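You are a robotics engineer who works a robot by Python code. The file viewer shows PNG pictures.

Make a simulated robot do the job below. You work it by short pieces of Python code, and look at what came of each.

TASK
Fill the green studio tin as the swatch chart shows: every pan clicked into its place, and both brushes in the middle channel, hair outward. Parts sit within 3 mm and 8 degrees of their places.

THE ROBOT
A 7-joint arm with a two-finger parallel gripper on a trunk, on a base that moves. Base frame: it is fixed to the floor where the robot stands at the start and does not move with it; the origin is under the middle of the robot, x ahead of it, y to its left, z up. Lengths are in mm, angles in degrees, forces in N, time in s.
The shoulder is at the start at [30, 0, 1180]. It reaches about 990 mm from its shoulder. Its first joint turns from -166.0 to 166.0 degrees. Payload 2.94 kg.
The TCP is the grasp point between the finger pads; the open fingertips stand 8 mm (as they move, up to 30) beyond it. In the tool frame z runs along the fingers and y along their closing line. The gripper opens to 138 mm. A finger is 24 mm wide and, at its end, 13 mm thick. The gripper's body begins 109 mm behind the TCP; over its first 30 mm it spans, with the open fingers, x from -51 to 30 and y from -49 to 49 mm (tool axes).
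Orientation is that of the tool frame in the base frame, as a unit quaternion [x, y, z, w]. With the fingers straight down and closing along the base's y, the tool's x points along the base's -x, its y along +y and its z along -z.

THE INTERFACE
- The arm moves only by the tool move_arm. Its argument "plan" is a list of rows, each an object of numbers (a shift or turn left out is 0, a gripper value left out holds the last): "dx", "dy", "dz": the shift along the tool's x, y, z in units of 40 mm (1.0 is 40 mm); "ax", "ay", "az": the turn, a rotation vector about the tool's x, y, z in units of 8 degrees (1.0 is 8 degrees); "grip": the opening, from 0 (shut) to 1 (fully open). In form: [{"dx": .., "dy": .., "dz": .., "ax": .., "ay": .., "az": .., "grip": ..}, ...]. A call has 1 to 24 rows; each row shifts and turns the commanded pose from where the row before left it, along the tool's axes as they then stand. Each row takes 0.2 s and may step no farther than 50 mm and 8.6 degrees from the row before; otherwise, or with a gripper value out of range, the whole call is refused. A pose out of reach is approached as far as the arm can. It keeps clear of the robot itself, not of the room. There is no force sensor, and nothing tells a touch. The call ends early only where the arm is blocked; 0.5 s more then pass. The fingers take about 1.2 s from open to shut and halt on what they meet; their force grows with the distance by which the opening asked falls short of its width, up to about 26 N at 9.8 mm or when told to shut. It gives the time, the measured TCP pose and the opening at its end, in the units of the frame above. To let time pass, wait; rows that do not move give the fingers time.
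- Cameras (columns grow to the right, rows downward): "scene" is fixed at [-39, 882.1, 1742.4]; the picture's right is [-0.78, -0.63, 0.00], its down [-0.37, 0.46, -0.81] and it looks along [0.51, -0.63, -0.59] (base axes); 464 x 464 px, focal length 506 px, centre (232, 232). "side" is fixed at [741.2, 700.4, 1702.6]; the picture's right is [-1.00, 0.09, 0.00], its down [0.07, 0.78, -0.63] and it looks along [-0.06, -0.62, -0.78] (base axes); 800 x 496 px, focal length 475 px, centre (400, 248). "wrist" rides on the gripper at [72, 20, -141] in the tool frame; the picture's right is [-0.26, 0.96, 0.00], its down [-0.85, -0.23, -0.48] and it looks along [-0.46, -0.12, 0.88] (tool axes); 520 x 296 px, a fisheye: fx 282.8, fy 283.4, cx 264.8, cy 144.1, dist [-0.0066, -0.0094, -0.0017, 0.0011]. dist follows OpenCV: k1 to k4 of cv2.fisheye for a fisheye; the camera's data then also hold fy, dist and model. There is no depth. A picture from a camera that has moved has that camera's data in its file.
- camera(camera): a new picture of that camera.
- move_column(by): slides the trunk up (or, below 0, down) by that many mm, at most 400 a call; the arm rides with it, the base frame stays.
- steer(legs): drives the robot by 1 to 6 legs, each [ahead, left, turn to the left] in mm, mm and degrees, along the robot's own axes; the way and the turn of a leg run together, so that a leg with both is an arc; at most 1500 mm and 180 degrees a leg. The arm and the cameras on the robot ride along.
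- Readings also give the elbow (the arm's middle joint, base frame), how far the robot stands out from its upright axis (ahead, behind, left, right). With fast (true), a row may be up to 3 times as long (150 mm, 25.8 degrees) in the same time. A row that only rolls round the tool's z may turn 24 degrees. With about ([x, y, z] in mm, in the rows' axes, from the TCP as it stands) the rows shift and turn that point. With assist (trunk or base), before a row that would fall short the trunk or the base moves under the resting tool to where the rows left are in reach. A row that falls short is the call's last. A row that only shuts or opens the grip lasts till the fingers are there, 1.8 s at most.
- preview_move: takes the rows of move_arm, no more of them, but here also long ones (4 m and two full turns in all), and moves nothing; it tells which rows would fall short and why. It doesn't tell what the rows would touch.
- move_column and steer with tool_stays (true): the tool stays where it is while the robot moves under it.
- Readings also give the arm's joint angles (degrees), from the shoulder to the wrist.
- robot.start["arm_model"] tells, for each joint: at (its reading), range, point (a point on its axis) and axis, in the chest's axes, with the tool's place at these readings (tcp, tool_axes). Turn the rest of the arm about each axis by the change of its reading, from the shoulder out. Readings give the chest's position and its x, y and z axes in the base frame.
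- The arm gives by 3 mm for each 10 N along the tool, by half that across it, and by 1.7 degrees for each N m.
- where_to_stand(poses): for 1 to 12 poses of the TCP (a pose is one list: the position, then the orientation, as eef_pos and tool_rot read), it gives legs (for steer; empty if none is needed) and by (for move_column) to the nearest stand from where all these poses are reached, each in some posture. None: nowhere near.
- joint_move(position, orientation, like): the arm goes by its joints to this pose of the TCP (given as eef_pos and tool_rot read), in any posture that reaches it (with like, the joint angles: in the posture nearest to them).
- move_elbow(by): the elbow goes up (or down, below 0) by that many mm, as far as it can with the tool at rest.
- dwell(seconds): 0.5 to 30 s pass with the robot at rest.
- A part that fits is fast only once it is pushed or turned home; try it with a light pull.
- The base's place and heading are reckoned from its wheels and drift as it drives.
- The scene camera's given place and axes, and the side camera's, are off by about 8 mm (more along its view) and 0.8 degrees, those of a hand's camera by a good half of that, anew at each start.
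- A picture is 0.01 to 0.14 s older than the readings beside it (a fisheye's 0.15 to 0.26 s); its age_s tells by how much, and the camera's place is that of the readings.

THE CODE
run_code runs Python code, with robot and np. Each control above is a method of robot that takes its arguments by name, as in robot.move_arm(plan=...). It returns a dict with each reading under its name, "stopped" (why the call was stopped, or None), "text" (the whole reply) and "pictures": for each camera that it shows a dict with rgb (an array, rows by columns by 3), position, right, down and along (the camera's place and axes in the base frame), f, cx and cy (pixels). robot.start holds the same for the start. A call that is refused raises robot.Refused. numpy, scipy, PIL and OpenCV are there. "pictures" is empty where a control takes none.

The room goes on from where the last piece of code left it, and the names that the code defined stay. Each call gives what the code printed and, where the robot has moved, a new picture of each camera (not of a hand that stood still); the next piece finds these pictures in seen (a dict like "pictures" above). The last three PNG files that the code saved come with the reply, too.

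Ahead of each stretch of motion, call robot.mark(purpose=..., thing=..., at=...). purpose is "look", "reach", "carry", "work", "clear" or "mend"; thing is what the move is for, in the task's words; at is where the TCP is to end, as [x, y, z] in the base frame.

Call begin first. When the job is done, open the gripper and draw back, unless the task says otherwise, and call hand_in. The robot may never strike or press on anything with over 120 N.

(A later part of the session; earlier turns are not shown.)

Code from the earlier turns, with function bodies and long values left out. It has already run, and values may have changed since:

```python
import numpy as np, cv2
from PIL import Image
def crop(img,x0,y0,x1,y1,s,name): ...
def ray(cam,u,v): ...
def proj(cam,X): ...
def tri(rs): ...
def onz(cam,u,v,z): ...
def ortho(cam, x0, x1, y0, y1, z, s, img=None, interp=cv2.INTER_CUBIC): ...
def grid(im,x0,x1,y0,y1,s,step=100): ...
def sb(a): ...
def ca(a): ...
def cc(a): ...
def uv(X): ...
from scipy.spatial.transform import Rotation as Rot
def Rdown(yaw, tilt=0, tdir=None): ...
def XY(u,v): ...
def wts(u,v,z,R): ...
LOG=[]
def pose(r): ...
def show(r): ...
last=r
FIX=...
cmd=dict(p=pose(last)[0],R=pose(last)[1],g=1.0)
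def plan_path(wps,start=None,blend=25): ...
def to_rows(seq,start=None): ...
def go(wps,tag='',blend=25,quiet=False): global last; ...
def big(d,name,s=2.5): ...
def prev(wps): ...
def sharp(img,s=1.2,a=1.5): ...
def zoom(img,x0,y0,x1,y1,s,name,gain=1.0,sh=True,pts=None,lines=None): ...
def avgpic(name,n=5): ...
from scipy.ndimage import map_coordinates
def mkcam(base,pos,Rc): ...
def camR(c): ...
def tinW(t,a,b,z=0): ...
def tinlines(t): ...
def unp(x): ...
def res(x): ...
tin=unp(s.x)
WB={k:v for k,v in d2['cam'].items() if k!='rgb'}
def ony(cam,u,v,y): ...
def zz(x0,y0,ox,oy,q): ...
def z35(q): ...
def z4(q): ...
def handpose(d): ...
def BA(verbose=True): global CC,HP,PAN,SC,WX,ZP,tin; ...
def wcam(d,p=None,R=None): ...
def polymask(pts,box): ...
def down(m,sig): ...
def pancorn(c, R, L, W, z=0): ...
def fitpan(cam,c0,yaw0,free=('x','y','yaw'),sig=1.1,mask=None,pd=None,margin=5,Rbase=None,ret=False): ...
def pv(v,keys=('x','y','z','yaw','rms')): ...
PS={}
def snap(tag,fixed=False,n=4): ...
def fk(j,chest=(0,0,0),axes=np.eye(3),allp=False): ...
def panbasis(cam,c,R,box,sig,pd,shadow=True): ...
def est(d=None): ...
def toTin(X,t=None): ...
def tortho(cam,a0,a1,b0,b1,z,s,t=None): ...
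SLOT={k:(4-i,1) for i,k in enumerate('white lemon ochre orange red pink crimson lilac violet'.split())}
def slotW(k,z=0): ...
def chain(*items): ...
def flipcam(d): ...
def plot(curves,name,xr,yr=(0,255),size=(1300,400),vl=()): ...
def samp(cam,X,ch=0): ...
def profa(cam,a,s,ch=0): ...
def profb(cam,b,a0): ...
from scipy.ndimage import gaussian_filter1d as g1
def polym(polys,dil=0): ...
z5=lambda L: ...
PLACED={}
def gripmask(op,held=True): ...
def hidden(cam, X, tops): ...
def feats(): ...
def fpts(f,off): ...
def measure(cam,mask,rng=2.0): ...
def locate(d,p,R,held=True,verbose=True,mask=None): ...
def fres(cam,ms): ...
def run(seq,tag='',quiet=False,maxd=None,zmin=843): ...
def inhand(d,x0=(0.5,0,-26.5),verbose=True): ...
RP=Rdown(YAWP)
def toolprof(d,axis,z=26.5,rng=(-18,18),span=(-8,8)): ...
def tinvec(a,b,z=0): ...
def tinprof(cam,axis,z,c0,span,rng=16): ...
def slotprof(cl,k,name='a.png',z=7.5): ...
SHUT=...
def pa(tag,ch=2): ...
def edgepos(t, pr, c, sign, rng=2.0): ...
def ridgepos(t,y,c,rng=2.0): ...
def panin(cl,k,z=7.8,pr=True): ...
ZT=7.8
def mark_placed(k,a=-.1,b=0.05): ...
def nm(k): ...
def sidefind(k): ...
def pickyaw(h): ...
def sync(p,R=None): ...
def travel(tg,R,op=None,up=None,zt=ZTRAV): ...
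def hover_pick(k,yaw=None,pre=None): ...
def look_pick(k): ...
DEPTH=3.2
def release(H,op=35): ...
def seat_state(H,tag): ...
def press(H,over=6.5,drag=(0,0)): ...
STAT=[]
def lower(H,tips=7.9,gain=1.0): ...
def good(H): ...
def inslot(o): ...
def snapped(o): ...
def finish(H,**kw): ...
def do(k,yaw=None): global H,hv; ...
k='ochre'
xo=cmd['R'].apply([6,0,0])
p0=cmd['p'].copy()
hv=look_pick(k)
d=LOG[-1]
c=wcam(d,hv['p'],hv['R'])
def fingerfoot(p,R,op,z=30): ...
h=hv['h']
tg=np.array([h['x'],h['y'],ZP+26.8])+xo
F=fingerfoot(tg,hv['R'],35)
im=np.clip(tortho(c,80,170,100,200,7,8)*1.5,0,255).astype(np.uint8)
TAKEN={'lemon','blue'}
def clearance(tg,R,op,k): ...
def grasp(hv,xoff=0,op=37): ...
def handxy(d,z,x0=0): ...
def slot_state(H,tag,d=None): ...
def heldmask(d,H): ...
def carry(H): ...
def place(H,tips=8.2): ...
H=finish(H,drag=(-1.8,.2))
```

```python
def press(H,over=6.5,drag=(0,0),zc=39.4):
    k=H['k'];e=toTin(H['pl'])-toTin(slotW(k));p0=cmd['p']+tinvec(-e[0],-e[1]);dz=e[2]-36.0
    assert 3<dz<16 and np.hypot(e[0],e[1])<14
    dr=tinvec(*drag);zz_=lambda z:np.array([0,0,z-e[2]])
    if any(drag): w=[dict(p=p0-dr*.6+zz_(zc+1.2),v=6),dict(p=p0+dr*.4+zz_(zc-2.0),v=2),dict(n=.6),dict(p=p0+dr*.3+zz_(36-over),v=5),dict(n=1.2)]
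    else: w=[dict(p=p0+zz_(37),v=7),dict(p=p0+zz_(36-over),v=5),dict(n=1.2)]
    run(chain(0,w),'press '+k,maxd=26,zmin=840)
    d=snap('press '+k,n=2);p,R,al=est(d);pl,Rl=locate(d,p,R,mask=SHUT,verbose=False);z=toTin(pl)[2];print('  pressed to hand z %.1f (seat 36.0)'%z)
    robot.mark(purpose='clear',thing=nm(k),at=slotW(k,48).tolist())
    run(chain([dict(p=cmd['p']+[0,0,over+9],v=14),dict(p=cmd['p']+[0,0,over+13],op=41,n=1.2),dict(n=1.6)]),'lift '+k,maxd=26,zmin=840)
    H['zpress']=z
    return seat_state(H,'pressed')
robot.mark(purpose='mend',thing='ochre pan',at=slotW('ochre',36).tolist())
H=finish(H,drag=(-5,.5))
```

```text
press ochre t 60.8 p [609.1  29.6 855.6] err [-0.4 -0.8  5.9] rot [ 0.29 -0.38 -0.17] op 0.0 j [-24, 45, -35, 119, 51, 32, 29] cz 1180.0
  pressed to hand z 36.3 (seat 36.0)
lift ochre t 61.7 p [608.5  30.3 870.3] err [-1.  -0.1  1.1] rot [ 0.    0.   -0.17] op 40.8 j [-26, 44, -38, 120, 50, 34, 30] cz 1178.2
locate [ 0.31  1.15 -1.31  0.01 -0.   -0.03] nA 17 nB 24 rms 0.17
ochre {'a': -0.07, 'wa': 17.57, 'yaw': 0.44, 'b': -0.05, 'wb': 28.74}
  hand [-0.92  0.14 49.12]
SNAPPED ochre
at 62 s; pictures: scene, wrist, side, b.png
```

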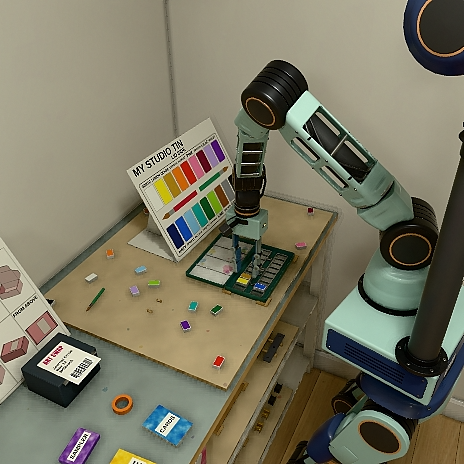

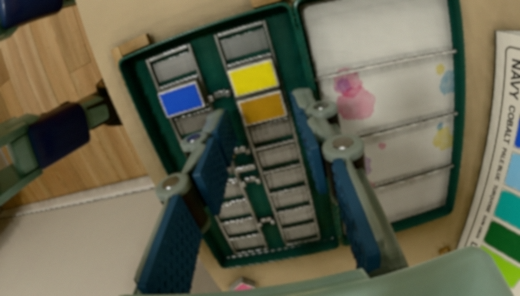

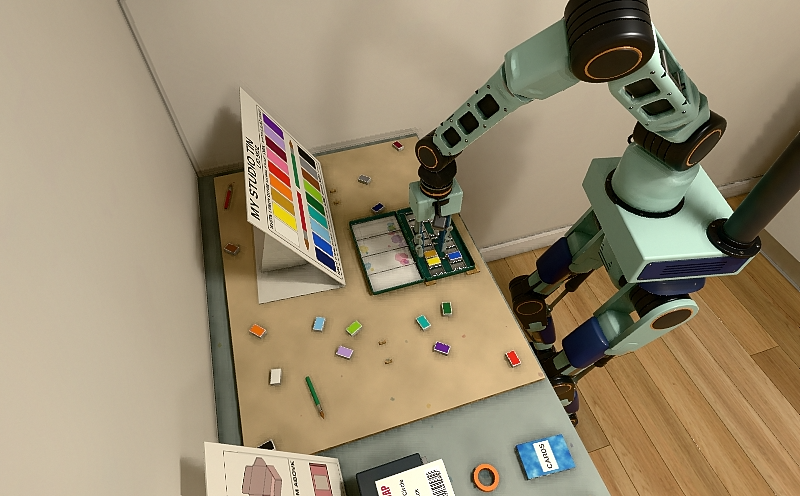

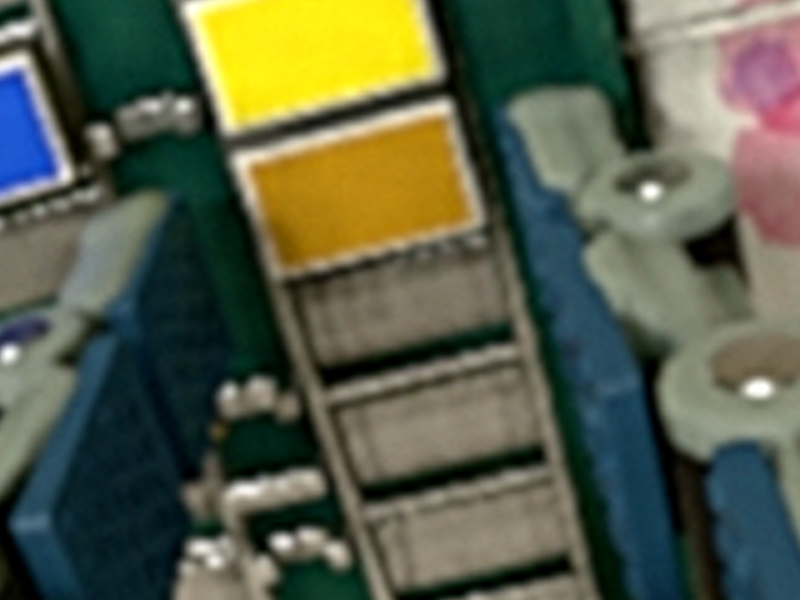

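```python
sd=avgpic('side',3)
Image.fromarray(np.vstack([zoom(FIX[0]['side']['rgb'],335,195,495,305,6,None,sh=False),zoom(sd['rgb'],335,195,495,305,6,None,sh=False)])).save('a.png')
def shift(a,b,x0,y0,x1,y1):
    A=cv2.cvtColor(a[y0:y1,x0:x1],cv2.COLOR_RGB2GRAY).astype(np.float32);B=cv2.cvtColor(b[y0:y1,x0:x1],cv2.COLOR_RGB2GRAY).astype(np.float32)
    _,M=cv2.findTransformECC(A,B,np.eye(2,3,dtype=np.float32),cv2.MOTION_TRANSLATION,(3,100,1e-5),None,3);return M[:,2].round(2)
for n,bx in (('lid corner',(342,214,365,240)),('lid corner2',(360,275,385,292)),('tin corner',(455,255,485,280)),('chart',(240,90,330,270))): print(n,shift(FIX[0]['side']['rgb'],sd['rgb'],*bx))
```

```text
lid corner [ 0.5  -0.29]
lid corner2 [ 0.16 -0.25]
tin corner [ 0.09 -0.17]
chart [-0.02 -0.02]
at 62 s; pictures: a.png
```

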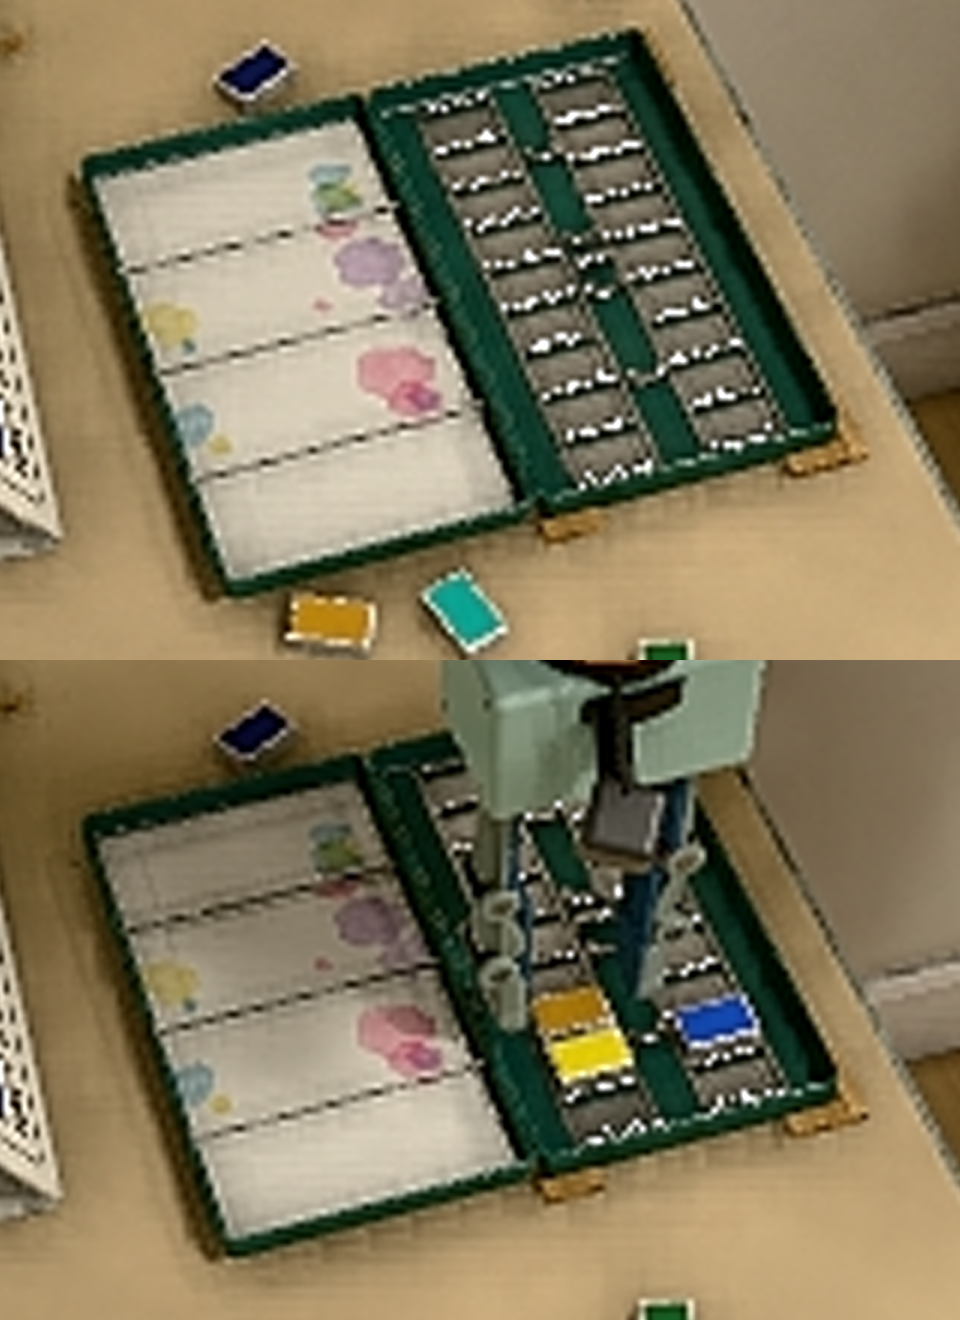

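```python
AIM=np.array([0.0,.25])
def lower(H,tips=7.9,gain=1.0):
    e=H['e'][:2]-AIM;dl=tinvec(-e[0]*gain,-e[1]*gain,tips-H['tips']);R=cmd['R']
    if abs(H['ye'])>.5: R=Rot.from_euler('z',-H['ye'],degrees=True)*R
    assert np.linalg.norm(dl)<14 and abs(H['ye'])<6
    w=[dict(p=cmd['p']+dl*[1,1,.5],R=R,n=1),dict(p=cmd['p']+dl,n=1)] if abs(dl[2])>2 else [dict(p=cmd['p']+dl,R=R,n=1)]
    run(chain(w,[dict(n=2)]),'lower '+H['k'],maxd=14)
    slot_state(H,'low');zoom(H['d']['cam']['rgb'],190,70,350,190,5,'b.png',1.3);return H
def good(H,s=1): 
    e=H['e'][:2]-AIM;return abs(e[0])<.5*s and abs(e[1])<.55*s and abs(H['ye'])<1.0*s and H['tips']<9.6
def carry(H):
    k=H['k'];sync(H['p'],H['R']);tg=slotW(k,43.5)-RP.apply([H['x0'],-.4,0])
    robot.mark(purpose='carry',thing=nm(k),at=slotW(k,38).tolist())
    run(chain(travel(tg,RP,up=18)[:-1],[dict(n=2)]),'over slot '+k,maxd=800)
    slot_state(H,'over slot');zoom(H['d']['cam']['rgb'],190,70,350,190,5,'b.png',1.3);return H
def place(H,tips=8.0):
    H=lower(H,tips)
    for i in range(3):
        if good(H,1+.1*i): break
        H=lower(H,tips=min(max(H['tips'],tips-.5),8.8))
    assert good(H,1.3),'not aligned'
    e=H['e'].copy();H=release(H);o1=H['o'];STAT.append((H['k'],e,o1))
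    assert inslot(o1),'not in slot'
    return finish(H)
do('teal')
```

```text
side teal {'x': 646.89, 'y': 206.34, 'z': 821.77, 'yaw': -64.11, 'rms': 13.44} cost 0.002 moved [0.  0.  0.1]
hover teal t 64.7 p [646.6 206.6 862.6] err [-0.3  0.3  0.8] rot [-0.11 -0.03 -0.13] op 40.8 j [-56, 58, -52, 108, 62, 49, 125] cz 1179.5
wrist teal {'x': 645.87, 'y': 207.32, 'z': 821.77, 'yaw': -64.4, 'rms': 4.18} zfree 823.8 vs side [-1.   1.  -0.3] off [-0.1  0.2 -0.2]
grasp teal t 66.0 p [646.7 207.9 847.8] err [ 0.7  0.8 -0.9] rot [ 0.16 -0.2  -0.05] op 29.9 j [-55, 59, -50, 107, 64, 47, 124] cz 1179.6
  grip depth 3.4 opening 29.9
over slot teal t 69.1 p [561.9  -1.  864.2] err [-1.4 -0.9  1.5] rot [-0.25  0.05 -0.01] op 29.9 j [-21, 41, -36, 127, 53, 28, 20] cz 1179.8
locate [ 0.52  0.24 -0.86  0.18  0.09 -0.04] nA 14 nB 24 rms 0.15
  inhand x -1.57 w 15.57/17.87 yaw 0.17 | bottom offset a -2.33 b -1.14 z 7.86 yaw 0.15 tips 14.5
lower teal t 70.0 p [562.3   0.9 856. ] err [-1.9 -1.6 -0.2] rot [-0.25  0.05 -0.01] op 29.9 j [-20, 42, -34, 127, 54, 27, 20] cz 1179.8
locate [ 0.84  0.87 -0.27  0.05  0.06 -0.05] nA 13 nB 23 rms 0.15
  inhand x -1.59 w 15.57/17.90 yaw -0.05 | bottom offset a 0.55 b 1.00 z 0.49 yaw -0.10 tips 7.1
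lower teal t 70.8 p [561.8   0.4 856.3] err [-1.7 -1.4 -0.3] rot [-0.25  0.05 -0.01] op 29.9 j [-20, 41, -34, 127, 54, 27, 20] cz 1179.8
locate [ 0.48  0.65  0.54  0.02  0.06 -0.04] nA 13 nB 23 rms 0.15
  inhand x -1.57 w 15.57/17.88 yaw 0.18 | bottom offset a 0.07 b -0.06 z 1.63 yaw 0.13 tips 8.2
release teal t 72.2 p [563.4   0.5 863. ] err [-0.1 -1.3  0.4] rot [-0.25  0.05 -0.17] op 34.6 j [-21, 41, -35, 127, 53, 28, 20] cz 1179.8
locate [ 0.26  1.22 -0.66  0.06  0.08 -0.03] nA 13 nB 23 rms 0.14
teal {'a': 0.22, 'wa': 17.71, 'yaw': 0.79, 'b': -0.05, 'wb': 28.85}
  hand [ 1.81  1.12 43.63]
press teal t 73.8 p [562.8  -1.1 855.1] err [-0.1 -0.9  6.6] rot [ 0.    0.   -0.01] op 0.1 j [-20, 42, -35, 127, 55, 28, 18] cz 1178.7
  pressed to hand z 36.2 (seat 36.0)
lift teal t 74.8 p [562.9  -1.3 869.8] err [ 0.  -1.1  1.8] rot [ 0.09 -0.07  0.15] op 40.4 j [-22, 40, -37, 128, 53, 29, 20] cz 1178.6
locate [ 0.72  0.27 -1.26  0.11  0.09 -0.13] nA 16 nB 22 rms 0.14
teal {'a': -0.04, 'wa': 17.69, 'yaw': 0.27, 'b': 0.03, 'wb': 28.95}
  hand [ 0.11 -0.15 49.06]
SNAPPED teal
at 75 s; pictures: scene, wrist, side, a.png, b.png
```

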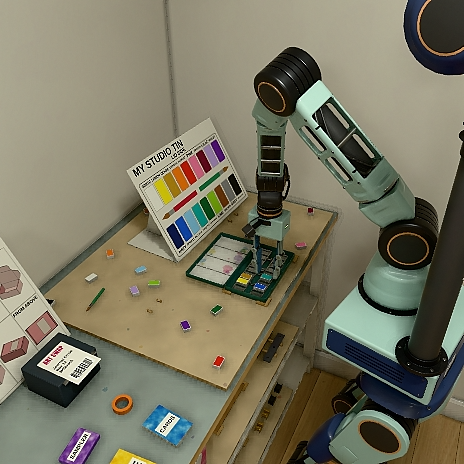

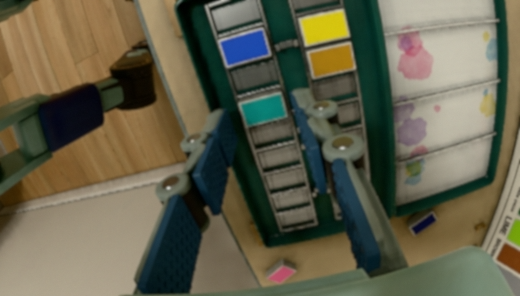

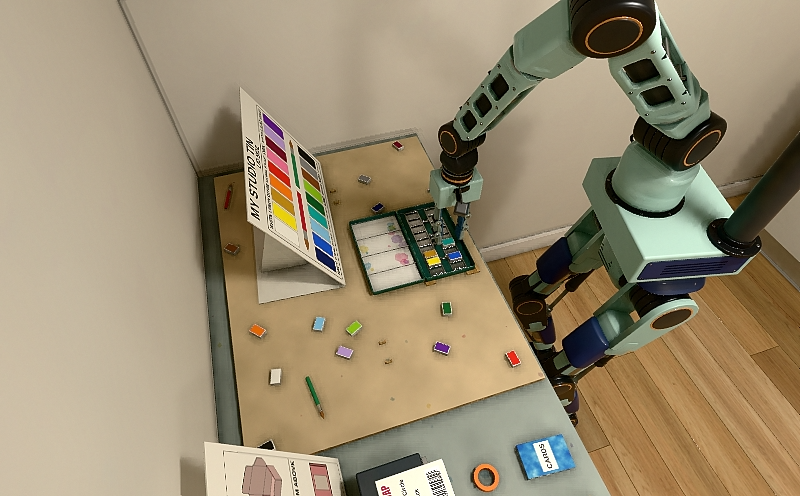

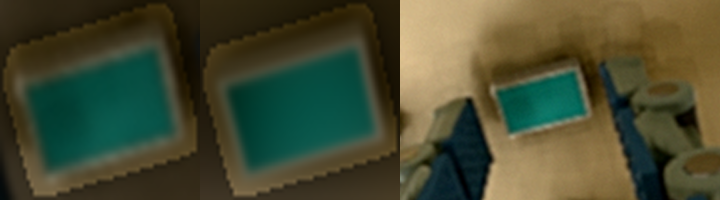

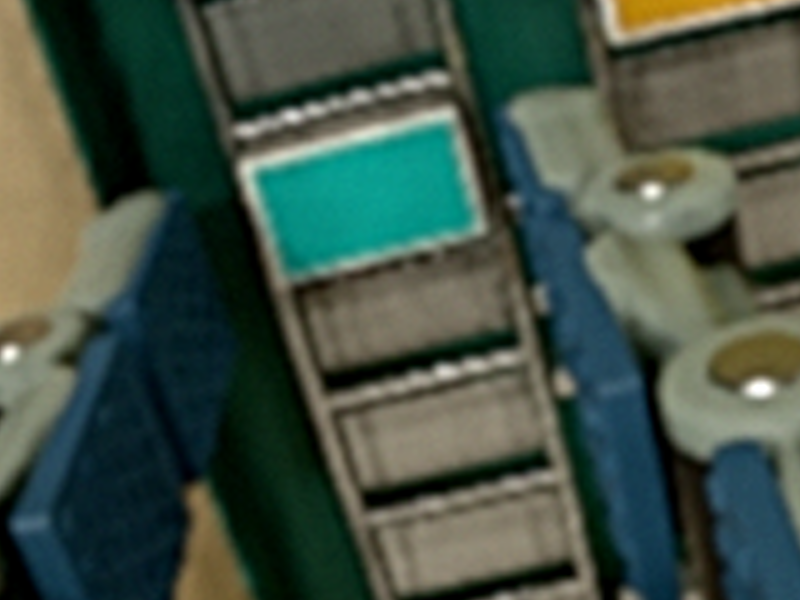

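```python
do('green')
```

```text
side green {'x': 591.95, 'y': 177.36, 'z': 821.77, 'yaw': 87.9, 'rms': 14.06} cost 0.002 moved [-0.   0.  -0.3]
hover green t 78.0 p [592.6 176.3 861.3] err [ 0.6 -1.1 -0.5] rot [-0.34  0.24  0.15] op 40.4 j [-34, 40, -22, 120, 31, 26, -10] cz 1178.2
wrist green {'x': 592.85, 'y': 177.95, 'z': 821.77, 'yaw': 87.33, 'rms': 6.52} zfree 823.5 vs side [ 0.9  0.6 -0.6] off [ 0.1 -0.9 -0.4]
grasp green t 79.1 p [593.8 176.9 848. ] err [ 1.  -1.9 -1. ] rot [-0.45  0.24  0.27] op 30.3 j [-33, 42, -20, 119, 32, 25, -10] cz 1178.2
  grip depth 3.9 opening 30.3
over slot green t 82.3 p [567.1 -21.9 861.2] err [-0.9 -0.4 -1.5] rot [ 0.12 -0.39 -0.01] op 30.0 j [-18, 42, -36, 126, 55, 29, 16] cz 1178.5
locate [-0.28 -0.06  0.12  0.23  0.09 -0.1 ] nA 13 nB 21 rms 0.18
  inhand x 0.55 w 15.43/17.54 yaw 0.31 | bottom offset a 1.90 b -1.61 z 5.79 yaw 0.20 tips 11.9
lower green t 83.1 p [568.1 -22.7 858. ] err [-2.2  0.2 -0.8] rot [ 0.12 -0.39  0.08] op 30.0 j [-17, 42, -36, 125, 55, 29, 16] cz 1178.5
locate [ 0.55  1.13 -0.16  0.02  0.09 -0.08] nA 14 nB 20 rms 0.17
  inhand x 0.55 w 15.37/17.53 yaw 0.39 | bottom offset a 0.41 b 1.31 z 2.74 yaw 0.37 tips 8.8
lower green t 83.8 p [567.6 -23.6 858.4] err [-1.7 -0.  -0.4] rot [ 0.29 -0.38 -0.01] op 30.0 j [-17, 42, -36, 126, 55, 29, 16] cz 1178.5
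locate [ 0.91  0.62 -0.06  0.03  0.11 -0.07] nA 14 nB 21 rms 0.16
  inhand x 0.56 w 15.37/17.52 yaw 0.33 | bottom offset a -0.22 b 0.14 z 2.94 yaw 0.31 tips 9.0
release green t 85.4 p [566.5 -23.8 865.8] err [-2.8 -0.2  1. ] rot [ 0.29 -0.38 -0.01] op 35.7 j [-18, 42, -37, 126, 54, 30, 16] cz 1178.5
locate [ 0.47  0.63 -1.75  0.15  0.12 -0.05] nA 16 nB 20 rms 0.17
green {'a': 0.28, 'wa': 17.55, 'yaw': 0.68, 'b': -0.15, 'wb': 28.77}
  hand [-0.99 -0.18 44.12]
press green t 87.1 p [567.1 -23.8 856.7] err [-2.2 -1.2  6.5] rot [ 0.21 -0.47 -0.01] op 0.0 j [-16, 43, -35, 126, 55, 28, 15] cz 1178.7
  pressed to hand z 36.4 (seat 36.0)
lift green t 88.0 p [567.4 -23.5 870.2] err [-1.9 -0.9  0.5] rot [ 0.34 -0.13  0.08] op 40.9 j [-18, 41, -37, 126, 53, 30, 18] cz 1179.2
locate [-0.39  1.27 -1.32  0.16  0.07 -0.06] nA 15 nB 21 rms 0.17
green {'a': -0.03, 'wa': 17.55, 'yaw': 0.5, 'b': 0.03, 'wb': 28.7}
  hand [ 0.07 -0.51 49.11]
SNAPPED green
at 88 s; pictures: scene, wrist, side, a.png, b.png
```

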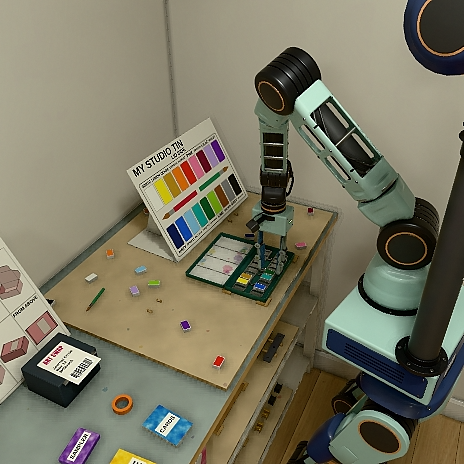

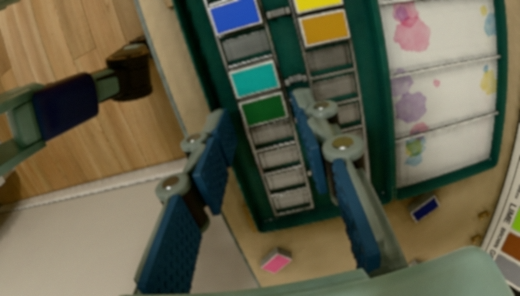

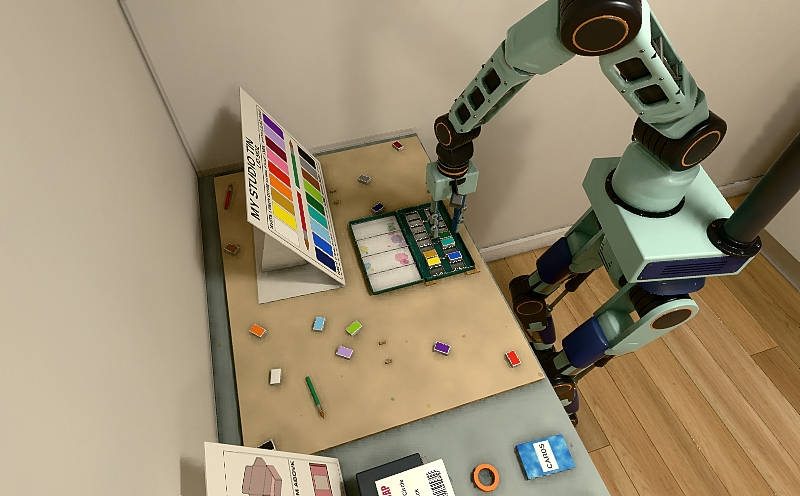

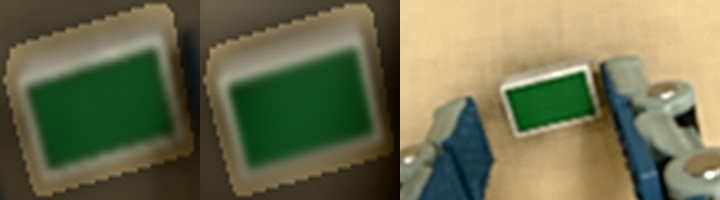

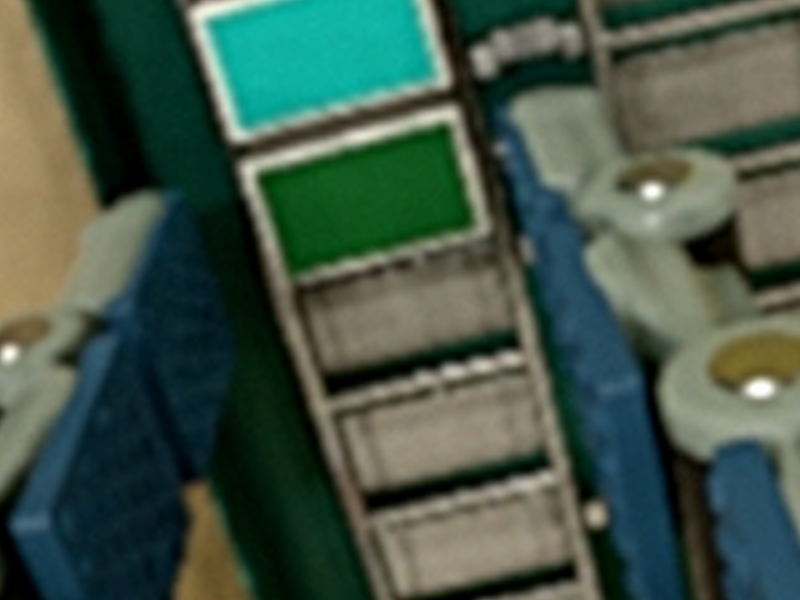

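```python
AIM=np.array([-.25,.25])
def lower(H,tips=7.9,gain=1.0):
    first=H['tips']-tips>2
    e=H['e'][:2]-AIM+(np.array([.3,.6]) if first else 0);dl=tinvec(-e[0]*gain,-e[1]*gain,tips-H['tips']);R=cmd['R']
    if abs(H['ye'])>.5: R=Rot.from_euler('z',-H['ye'],degrees=True)*R
    assert np.linalg.norm(dl)<14 and abs(H['ye'])<6
    w=[dict(p=cmd['p']+dl*[1,1,.5],R=R,n=1),dict(p=cmd['p']+dl,n=1)] if first else [dict(p=cmd['p']+dl,R=R,n=1)]
    run(chain(w,[dict(n=2)]),'lower '+H['k'],maxd=14)
    slot_state(H,'low');zoom(H['d']['cam']['rgb'],190,70,350,190,5,'b.png',1.3);return H
def snapped(o): return abs(o['a']+.08)<.2 and abs(o['b']-.06)<.22 and abs(o['yaw']-.2)<.55
do('red',yaw=PS['red']['yaw']+90)
```

```text
side red {'x': 476.85, 'y': 303.88, 'z': 821.77, 'yaw': -73.47, 'rms': 19.04} cost 0.002 moved [ 0. -0. -0.]
hover red t 91.6 p [479.  303.6 861.7] err [ 2.1 -0.3 -0.1] rot [-0.05  0.34 -0.12] op 40.9 j [-54, 36, -16, 128, 29, 20, -3] cz 1179.6
wrist red {'x': 478.06, 'y': 303.59, 'z': 821.77, 'yaw': -73.81, 'rms': 7.71} zfree 821.4 vs side [ 1.2 -0.3 -0.3] off [ 2.6  0.1 -0.2]
grasp red t 92.8 p [477.  305.2 848.3] err [ 1.6  1.8 -0.4] rot [ 0.11  0.02 -0.32] op 30.4 j [-53, 38, -14, 128, 30, 18, -3] cz 1179.6
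  grip depth 3.0 opening 30.4
over slot red t 96.4 p [619.9 -10.2 861.4] err [ 1.1  0.  -1.3] rot [-0.14 -0.18  0.47] op 30.4 j [-21, 47, -38, 116, 52, 35, 24] cz 1180.3
locate [ 0.7   0.6  -1.03  0.05 -0.03  0.01] nA 14 nB 22 rms 0.27
  inhand x -1.04 w 15.57/17.77 yaw -0.53 | bottom offset a -1.04 b 1.95 z 3.89 yaw -0.08 tips 10.9
lower red t 97.2 p [619.  -11.7 860.1] err [ 2.5 -1.5  0.3] rot [-0.14 -0.18  0.47] op 30.4 j [-21, 47, -38, 116, 52, 35, 24] cz 1180.3
locate [-0.18  0.99 -0.47 -0.01 -0.09 -0.03] nA 14 nB 23 rms 0.24
  inhand x -1.03 w 15.60/17.74 yaw -0.40 | bottom offset a -1.27 b -0.53 z 3.14 yaw 0.03 tips 10.2
lower red t 97.9 p [618.1 -10.5 856.5] err [ 1.1 -1.4 -1.9] rot [-0.14 -0.18  0.47] op 30.4 j [-21, 47, -38, 116, 52, 34, 24] cz 1180.3
locate [ 0.35  1.22  0.65 -0.01 -0.01 -0.08] nA 14 nB 23 rms 0.26
  inhand x -1.03 w 15.53/17.76 yaw -0.37 | bottom offset a 0.08 b 0.02 z 1.97 yaw 0.08 tips 9.0
release red t 99.5 p [619.  -10.4 863.5] err [ 2.  -1.3 -0.9] rot [-0.23 -0.11 -0.01] op 34.3 j [-21, 46, -38, 117, 51, 35, 25] cz 1180.3
locate [ 0.13  0.93  0.08 -0.01 -0.04 -0.06] nA 14 nB 23 rms 0.26
red {'a': 0.15, 'wa': 17.6, 'yaw': -0.45, 'b': -0.3, 'wb': 28.67}
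  hand [ 1.15  0.33 44.97]
press red t 101.1 p [619.6 -12.3 855.5] err [ 2.7 -2.   6.6] rot [-0.14 -0.18 -0.01] op 0.0 j [-20, 48, -37, 116, 52, 34, 24] cz 1181.1
  pressed to hand z 36.4 (seat 36.0)
lift red t 102.1 p [619.  -11.8 868.3] err [ 2.1 -1.5 -0.1] rot [-0.32 -0.04 -0.01] op 41.1 j [-22, 46, -39, 116, 50, 36, 26] cz 1181.8
locate [ 0.95  0.19 -0.76 -0.03  0.03 -0.09] nA 18 nB 25 rms 0.21
red {'a': 0.05, 'wa': 17.5, 'yaw': -0.04, 'b': -0.01, 'wb': 28.7}
  hand [-0.27  1.   48.63]
SNAPPED red
at 102 s; pictures: scene, wrist, side, a.png, b.png
```

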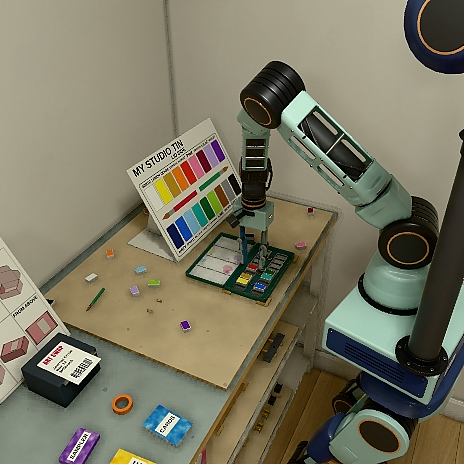

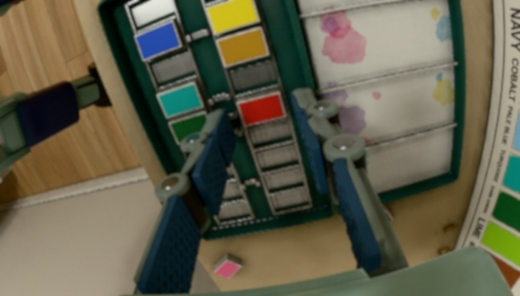

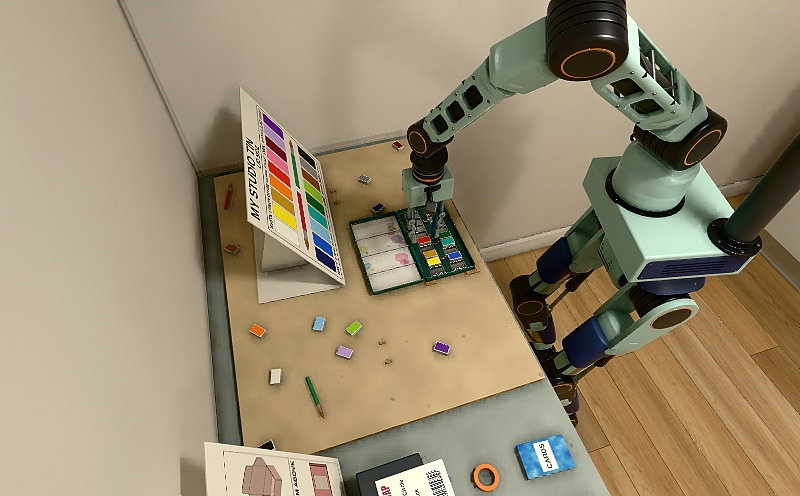

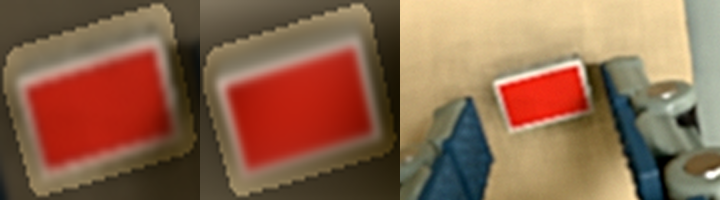

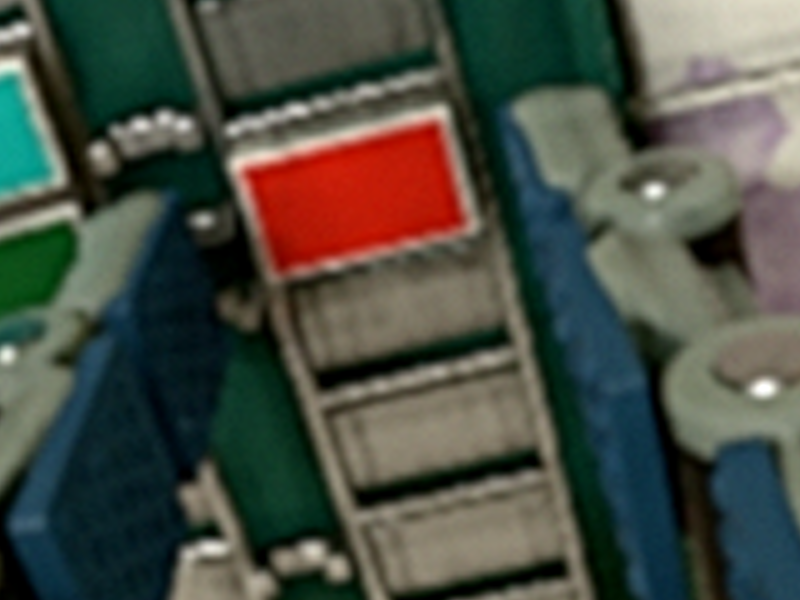

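```python
_feats=feats
def feats():
    F=[f_ for f_ in _feats() if f_['ty']!='col']
    for k,(a,b,z) in PLACED.items():
        if k in('white',): continue
        for e in(-1,1):
            for bb in((-10,-1),(1,10)): F.append(dict(n='rimA',ty='ridge',ch=3,ax=0,pos=a+e*8.8,z=z,sp=(b+bb[0],b+bb[1]),sg=.25))
            F.append(dict(n='rimB',ty='ridge',ch=3,ax=1,pos=b+e*14.38,z=z,sp=(a-5,a+5),sg=.25))
    return F
import inspect
def measure(cam,mask,rng=2.0):
    out=[];off=np.arange(-5,5.01,.1);tops=list(PLACED.values());img=cam['rgb'].astype(float)
    for f in feats():
        X=fpts(f,[-2,0,2]);q=proj(cam,X.reshape(-1,3))
        if q[:,0].min()<3 or q[:,0].max()>516 or q[:,1].min()<3 or q[:,1].max()>292: continue
        if mask[np.round(q[:,1]).astype(int),np.round(q[:,0]).astype(int)].any(): continue
        mid=X[:,1].mean(0);dv=toTin(cam['position'])-toTin(mid);ang=np.degrees(np.arctan2(dv[f['ax']],dv[2]))
        if f['ax']==0 and abs(ang)>42: continue
        if f['z']<=0 and any(hidden(cam,x,tops) for x in(X[0,1],X[-1,1],X[5,0],X[5,2])): continue
        q=proj(cam,fpts(f,off).reshape(-1,3))
        pr=np.stack([map_coordinates(img[...,ch],[q[:,1],q[:,0]],order=1,mode='nearest').reshape(12,-1).mean(0) for ch in range(3)],1);pr=np.column_stack([pr,pr.min(1)])
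        if f['ty']=='ridge': y=-g1(pr[:,f.get('ch',0)],5,order=2)*100
        else: y=f['sign']*g1(pr[:,0],3,order=1)*10
        w=np.where(abs(off)<=rng)[0];j=w[np.argmax(y[w])]
        if j in(w[0],w[-1]) or y[j]<8: continue
        o=off[j]+.1*.5*(y[j-1]-y[j+1])/(y[j-1]-2*y[j]+y[j+1])
        Xm=fpts(f,o)[:,0].mean(0);out.append((f,proj(cam,Xm)[0],y[j],ang))
    return out
def mark_placed(k,a=-.03,b=0.05):
    c=toTin(slotW(k));PLACED[k]=(c[0]+a,c[1]+b,ZT)
for k in list(PLACED): mark_placed(k)
d=H['d'];p,R,al=est(d);pl,Rl=locate(d,p,R,mask=gripmask(d['op'],False));cl=wcam(d,pl,Rl)
print([(m[0]['n'],round(m[0]['pos']),round(float(r_),2)) for m,r_ in zip(d['ms'],fres(cl,d['ms'])) if m[0]['n'].startswith('rim')])
def snapped(o): return abs(o['a']+.03)<.2 and abs(o['b']-.05)<.22 and abs(o['yaw']-.2)<.55
do('lime')
```

```text
locate [ 1.02  0.2  -0.52  0.06  0.08 -0.14] nA 30 nB 27 rms 0.15
[('rimA', 57, -0.05), ('rimA', 57, 0.01), ('rimB', 12, -0.23), ('rimA', 57, -0.09), ('rimA', 57, -0.1), ('rimB', -40, 0.16), ('rimA', 74, -0.03), ('rimA', 74, -0.15), ('rimB', -12, 0.2), ('rimA', 35, -0.07), ('rimA', 35, -0.05), ('rimB', 12, -0.07), ('rimA', 53, 0.19), ('rimA', 53, 0.19), ('rimB', 40, 0.02), ('rimA', 13, -0.05), ('rimA', 13, -0.05), ('rimB', -40, 0.1), ('rimA', 31, 0.08), ('rimA', 31, 0.12), ('rimB', -12, 0.08), ('rimB', -40, 0.06), ('rimA', 9, -0.09), ('rimA', 9, 0.03), ('rimA', -9, 0.14), ('rimA', -9, 0.07), ('rimB', 12, -0.0), ('rimA', 9, 0.03), ('rimA', 9, -0.01), ('rimB', 40, -0.08)]
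side lime {'x': 792.73, 'y': 206.84, 'z': 821.77, 'yaw': 40.25, 'rms': 10.97} cost 0.003 moved [-0.  -0.   0.1]
hover lime t 104.3 p [794.4 205.2 864.3] err [ 1.7 -1.6  2.5] rot [ 0.1  -0.05  0.1 ] op 41.1 j [-32, 64, -35, 72, 39, 56, 40] cz 1179.5
wrist lime {'x': 792.94, 'y': 206.93, 'z': 821.77, 'yaw': 39.63, 'rms': 6.02} zfree 821.3 vs side [ 0.2  0.1 -0.6] off [ 1.  -1.2  1.8]
grasp lime t 105.7 p [790.5 208.  848.8] err [-1.4 -0.2  2.1] rot [ 0.05 -0.15  0.32] op 30.1 j [-32, 66, -34, 72, 40, 54, 41] cz 1179.5
  grip depth 3.6 opening 30.1
over slot lime t 108.3 p [571.3 -42.9 862.3] err [-1.5 -0.  -0.4] rot [-0.09  0.07  0.24] op 30.1 j [-15, 43, -36, 124, 52, 30, 16] cz 1179.0
locate [-0.54  0.12 -0.55  0.12  0.03 -0.17] nA 17 nB 16 rms 0.1
  inhand x -2.44 w 15.70/17.85 yaw 0.03 | bottom offset a -0.96 b -1.98 z 5.57 yaw 0.11 tips 12.0
lower lime t 109.1 p [573.9 -44.1 859.6] err [-0.4 -2.   0.9] rot [-0.09  0.07  0.15] op 30.1 j [-15, 43, -36, 123, 53, 30, 16] cz 1179.0
locate [-1.07  1.32 -0.14  0.01  0.08 -0.08] nA 19 nB 16 rms 0.11
  inhand x -2.42 w 15.57/17.85 yaw 0.10 | bottom offset a -1.32 b 1.06 z 2.98 yaw 0.19 tips 9.4
lower lime t 109.8 p [572.9 -43.7 858. ] err [-0.4 -2.5 -0. ] rot [-0.25  0.05  0.15] op 30.1 j [-15, 43, -36, 124, 53, 30, 16] cz 1180.0
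locate [ 0.34  1.04 -0.58  0.03  0.16  0.06] nA 19 nB 16 rms 0.13
  inhand x -2.43 w 15.60/17.83 yaw 0.12 | bottom offset a -0.74 b 0.30 z 2.02 yaw 0.34 tips 8.4
release lime t 111.2 p [572.7 -41.1 862.8] err [-0.6  0.1 -1.2] rot [-0.02  0.16 -0.58] op 34.4 j [-16, 43, -37, 124, 53, 31, 16] cz 1180.4
locate [-0.03 -0.43 -0.96  0.01  0.15  0.12] nA 19 nB 16 rms 0.13
lime {'a': -0.03, 'wa': 17.46, 'yaw': 0.77, 'b': 0.55, 'wb': 28.65}
  hand [ 1.41  1.26 43.42]
press lime t 112.8 p [571.6 -41.7 855. ] err [-0.7  1.2  4.9] rot [ 0.    0.   -0.33] op 0.1 j [-14, 44, -36, 123, 54, 30, 15] cz 1180.8
  pressed to hand z 36.3 (seat 36.0)
lift lime t 113.8 p [571.2 -43.7 868.1] err [-1.1 -0.8 -1.5] rot [ 0.09 -0.07 -0.33] op 40.7 j [-16, 42, -38, 124, 52, 31, 16] cz 1180.9
locate [ 0.15  0.45 -0.92  0.09  0.1   0.09] nA 19 nB 16 rms 0.11
lime {'a': 0.01, 'wa': 17.56, 'yaw': 0.46, 'b': 0.11, 'wb': 28.74}
  hand [ 0.73 -0.85 49.06]
SNAPPED lime
at 114 s; pictures: scene, wrist, side, a.png, b.png
```

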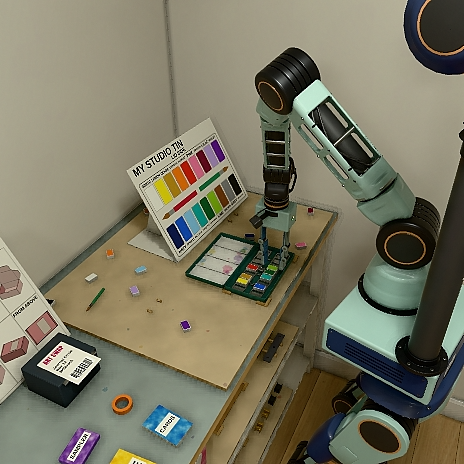

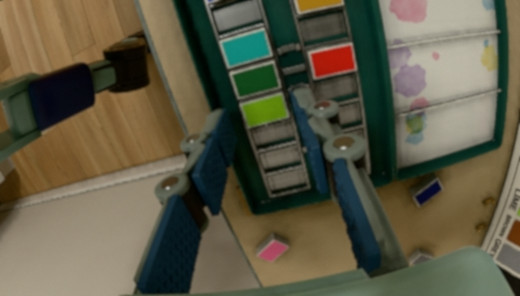

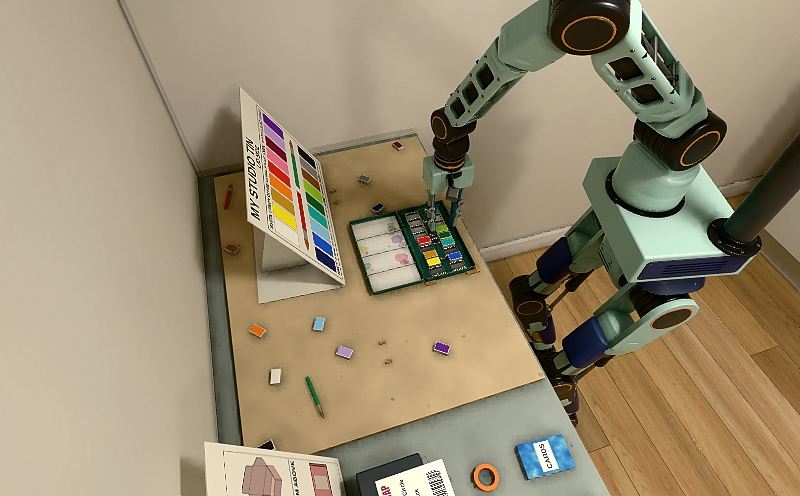

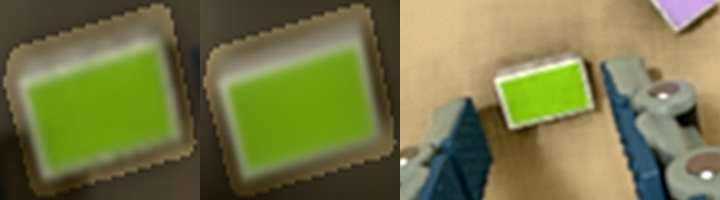

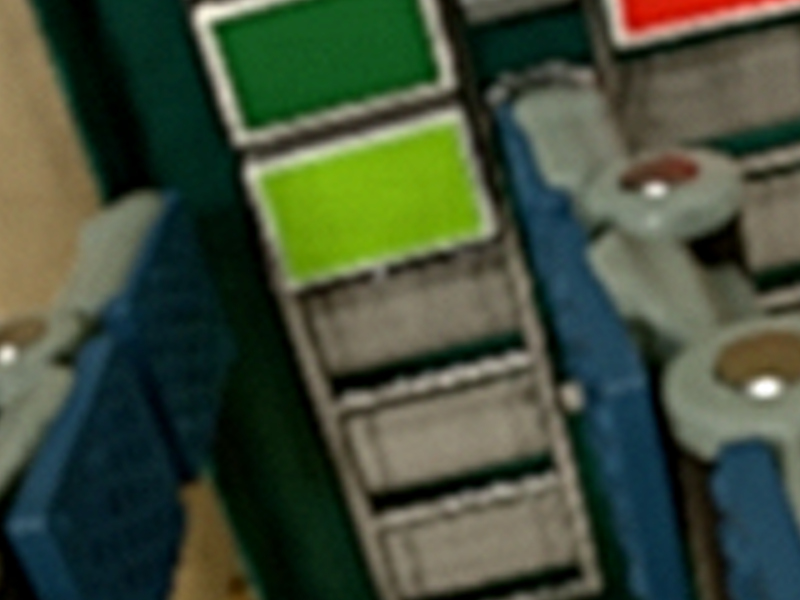

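```python
AIM=np.array([-.45,.2])
def wristfind(k,d):
    g=PS[k];c=wcam(d,*d['loc']) if 'loc' in d else wcam(d)
    h=fitpan(c,[g['x'],g['y'],ZP],g['yaw'],sig=1.25,margin=4,mask=gripmask(d['op'],False));print('wristfind',k,pv(h),np.round([h['x']-g['x'],h['y']-g['y']],1),h['col']);return h
def hover_pick(k,yaw=None,known=False,xoff=0):
    if not known:
        g,cost=sidefind(k)
        if cost<.05 and g['rms']<32: PS[k]=g
        else: print('  using last known place')
    g=PS[k];y=pickyaw(g['yaw']) if yaw is None else yaw;tg=np.array([g['x'],g['y'],ZP+27+13])+Rdown(y).apply([xoff,0,0])
    robot.mark(purpose='reach',thing=nm(k),at=[g['x'],g['y'],ZP+27])
    run(chain(travel(tg,Rdown(y),op=41)[:-1],[dict(n=2)]),'hover '+k,maxd=800)
    return look_pick(k)
def do(k,yaw=None,known=False,xoff=0):
    global H,hv
    p,R,al=est();sync(p,R)
    hv=hover_pick(k,yaw,known,xoff);H=grasp(hv,xoff);H=carry(H);H=place(H)
h=wristfind('pink',H['d']);assert h['rms']<10;PS['pink']=h
h=wristfind('navy',H['d']);print(clearance(np.array([h['x'],h['y'],849]),Rdown(pickyaw(h['yaw'])),41,'navy'))
do('pink',known=True)
```

```text
wristfind pink {'x': 575.58, 'y': -181.33, 'z': 821.77, 'yaw': 54.6, 'rms': 6.96} [ 6.9 -4.5] [133.  76.  80.]
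wristfind navy {'x': 720.98, 'y': -130.32, 'z': 821.77, 'yaw': 38.6, 'rms': 3.96} [-0.3  0.1] [ 8. 10. 37.]
(np.float64(4.873619029007202), np.float64(73.40057643773073))
hover pink t 116.0 p [ 576.1 -181.8  861.4] err [ 0.5 -0.5 -0.4] rot [-0.07  0.14  0.23] op 40.7 j [9, 46, -30, 111, 40, 34, -30] cz 1180.2
wrist pink {'x': 572.65, 'y': -189.72, 'z': 821.77, 'yaw': 52.59, 'rms': 3.71} zfree 824.5 vs side [-2.9 -8.4 -2. ] off [ 0.3  0.  -0.1]
Traceback (most recent call last):
  File "code61", line 21, in <module>
    do('pink',known=True)
    ~~^^^^^^^^^^^^^^^^^^^
  File "code61", line 18, in do
    hv=hover_pick(k,yaw,known,xoff);H=grasp(hv,xoff);H=carry(H);H=place(H)
                                      ~~~~~^^^^^^^^^
  File "code53", line 9, in grasp
    assert hv['ok']
           ~~^^^^^^
AssertionError
at 116 s; pictures: scene, wrist, side, a.png
```

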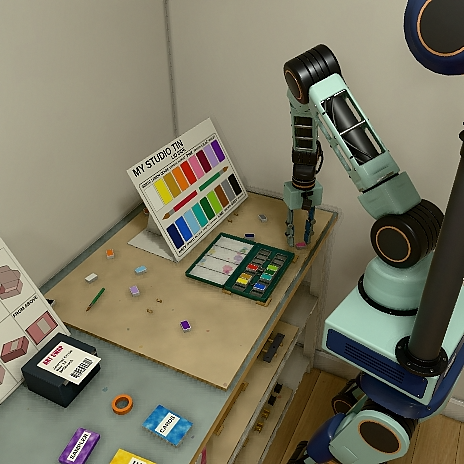

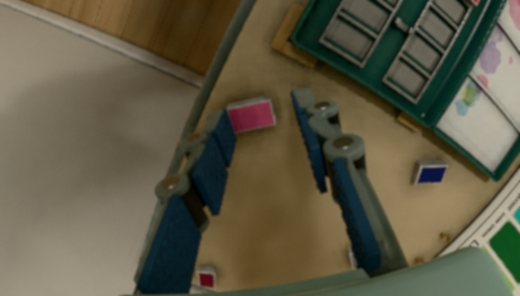

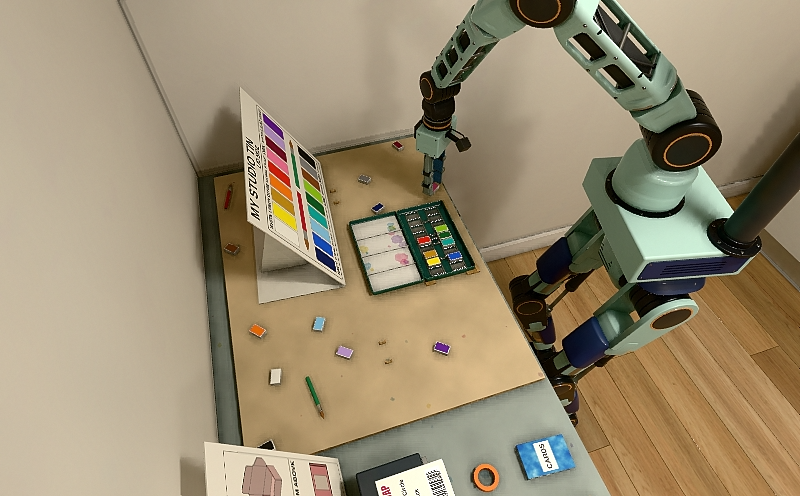

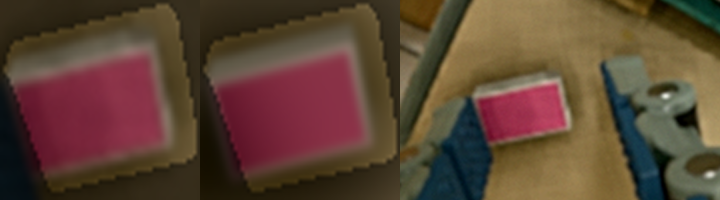

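```python
for t in('pressed teal','pressed red','pressed lime'):
    x=[l for l in LOG if l['tag']==t][-1];print(t,pv(fitpan(wcam(x,*x['loc']),[572.6,-189.7,ZP],52.6,sig=1.25,margin=4)))
PS['pink']=hv['h'];hv['ok']=True
H=grasp(hv);H=carry(H);H=place(H)
```

```text
pressed teal {'x': 571.75, 'y': -187.64, 'z': 821.77, 'yaw': 51.74, 'rms': 3.48}
pressed red {'x': 571.63, 'y': -187.89, 'z': 821.77, 'yaw': 51.67, 'rms': 2.94}
pressed lime {'x': 572.16, 'y': -188.84, 'z': 821.77, 'yaw': 51.87, 'rms': 2.93}
grasp pink t 117.3 p [ 573.1 -189.4  848.8] err [0.7 0.3 0.2] rot [-0.07  0.15  0.07] op 29.9 j [11, 48, -29, 110, 41, 33, -30] cz 1180.2
  grip depth 2.4 opening 29.9
over slot pink t 119.6 p [622.2 -31.5 860.9] err [-1.3  0.1 -1.8] rot [0.   0.   0.31] op 29.9 j [-18, 47, -38, 115, 51, 36, 22] cz 1180.6
locate [ 0.63  0.2  -0.56  0.15  0.04  0.1 ] nA 22 nB 17 rms 0.11
  inhand x -0.27 w 15.80/17.44 yaw 0.17 | bottom offset a 0.68 b -0.42 z 4.26 yaw 0.62 tips 11.9
lower pink t 120.5 p [622.1 -31.9 857.3] err [-1.8  1.1 -1.5] rot [ 0.02 -0.16  0.13] op 29.9 j [-17, 48, -38, 114, 51, 36, 23] cz 1180.6
locate [0.29 0.13 0.38 0.14 0.07 0.11] nA 22 nB 17 rms 0.1
  inhand x -0.25 w 15.77/17.48 yaw 0.34 | bottom offset a -0.07 b -0.19 z 1.66 yaw -0.05 tips 9.3
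release pink t 122.1 p [623.4 -32.1 863.5] err [-0.5  0.9 -1.3] rot [ 0.02 -0.16  0.13] op 34.5 j [-18, 47, -38, 115, 50, 36, 24] cz 1180.6
locate [ 0.21 -0.21  0.32  0.18  0.11  0.04] nA 22 nB 17 rms 0.12
pink {'a': 0.08, 'wa': 17.35, 'yaw': 0.84, 'b': 0.08, 'wb': 28.41}
  hand [-0.72  0.36 44.86]
press pink t 123.8 p [622.6 -32.3 855.4] err [-0.8  0.1  5.9] rot [ 0.19 -0.31  0.13] op 0.0 j [-17, 48, -37, 114, 52, 35, 23] cz 1181.4
  pressed to hand z 36.9 (seat 36.0)
lift pink t 124.8 p [623.6 -32.  868.3] err [ 0.2  0.4 -0.7] rot [ 0.18 -0.14  0.13] op 41.1 j [-19, 47, -40, 115, 51, 37, 24] cz 1179.1
locate [ 0.06  0.2  -0.02  0.1   0.08  0.04] nA 23 nB 18 rms 0.13
pink {'a': -0.1, 'wa': 17.37, 'yaw': 1.2, 'b': 0.03, 'wb': 28.53}
  hand [ 0.26  0.61 49.35]
CHECK pink
at 125 s; pictures: scene, wrist, side, b.png
```

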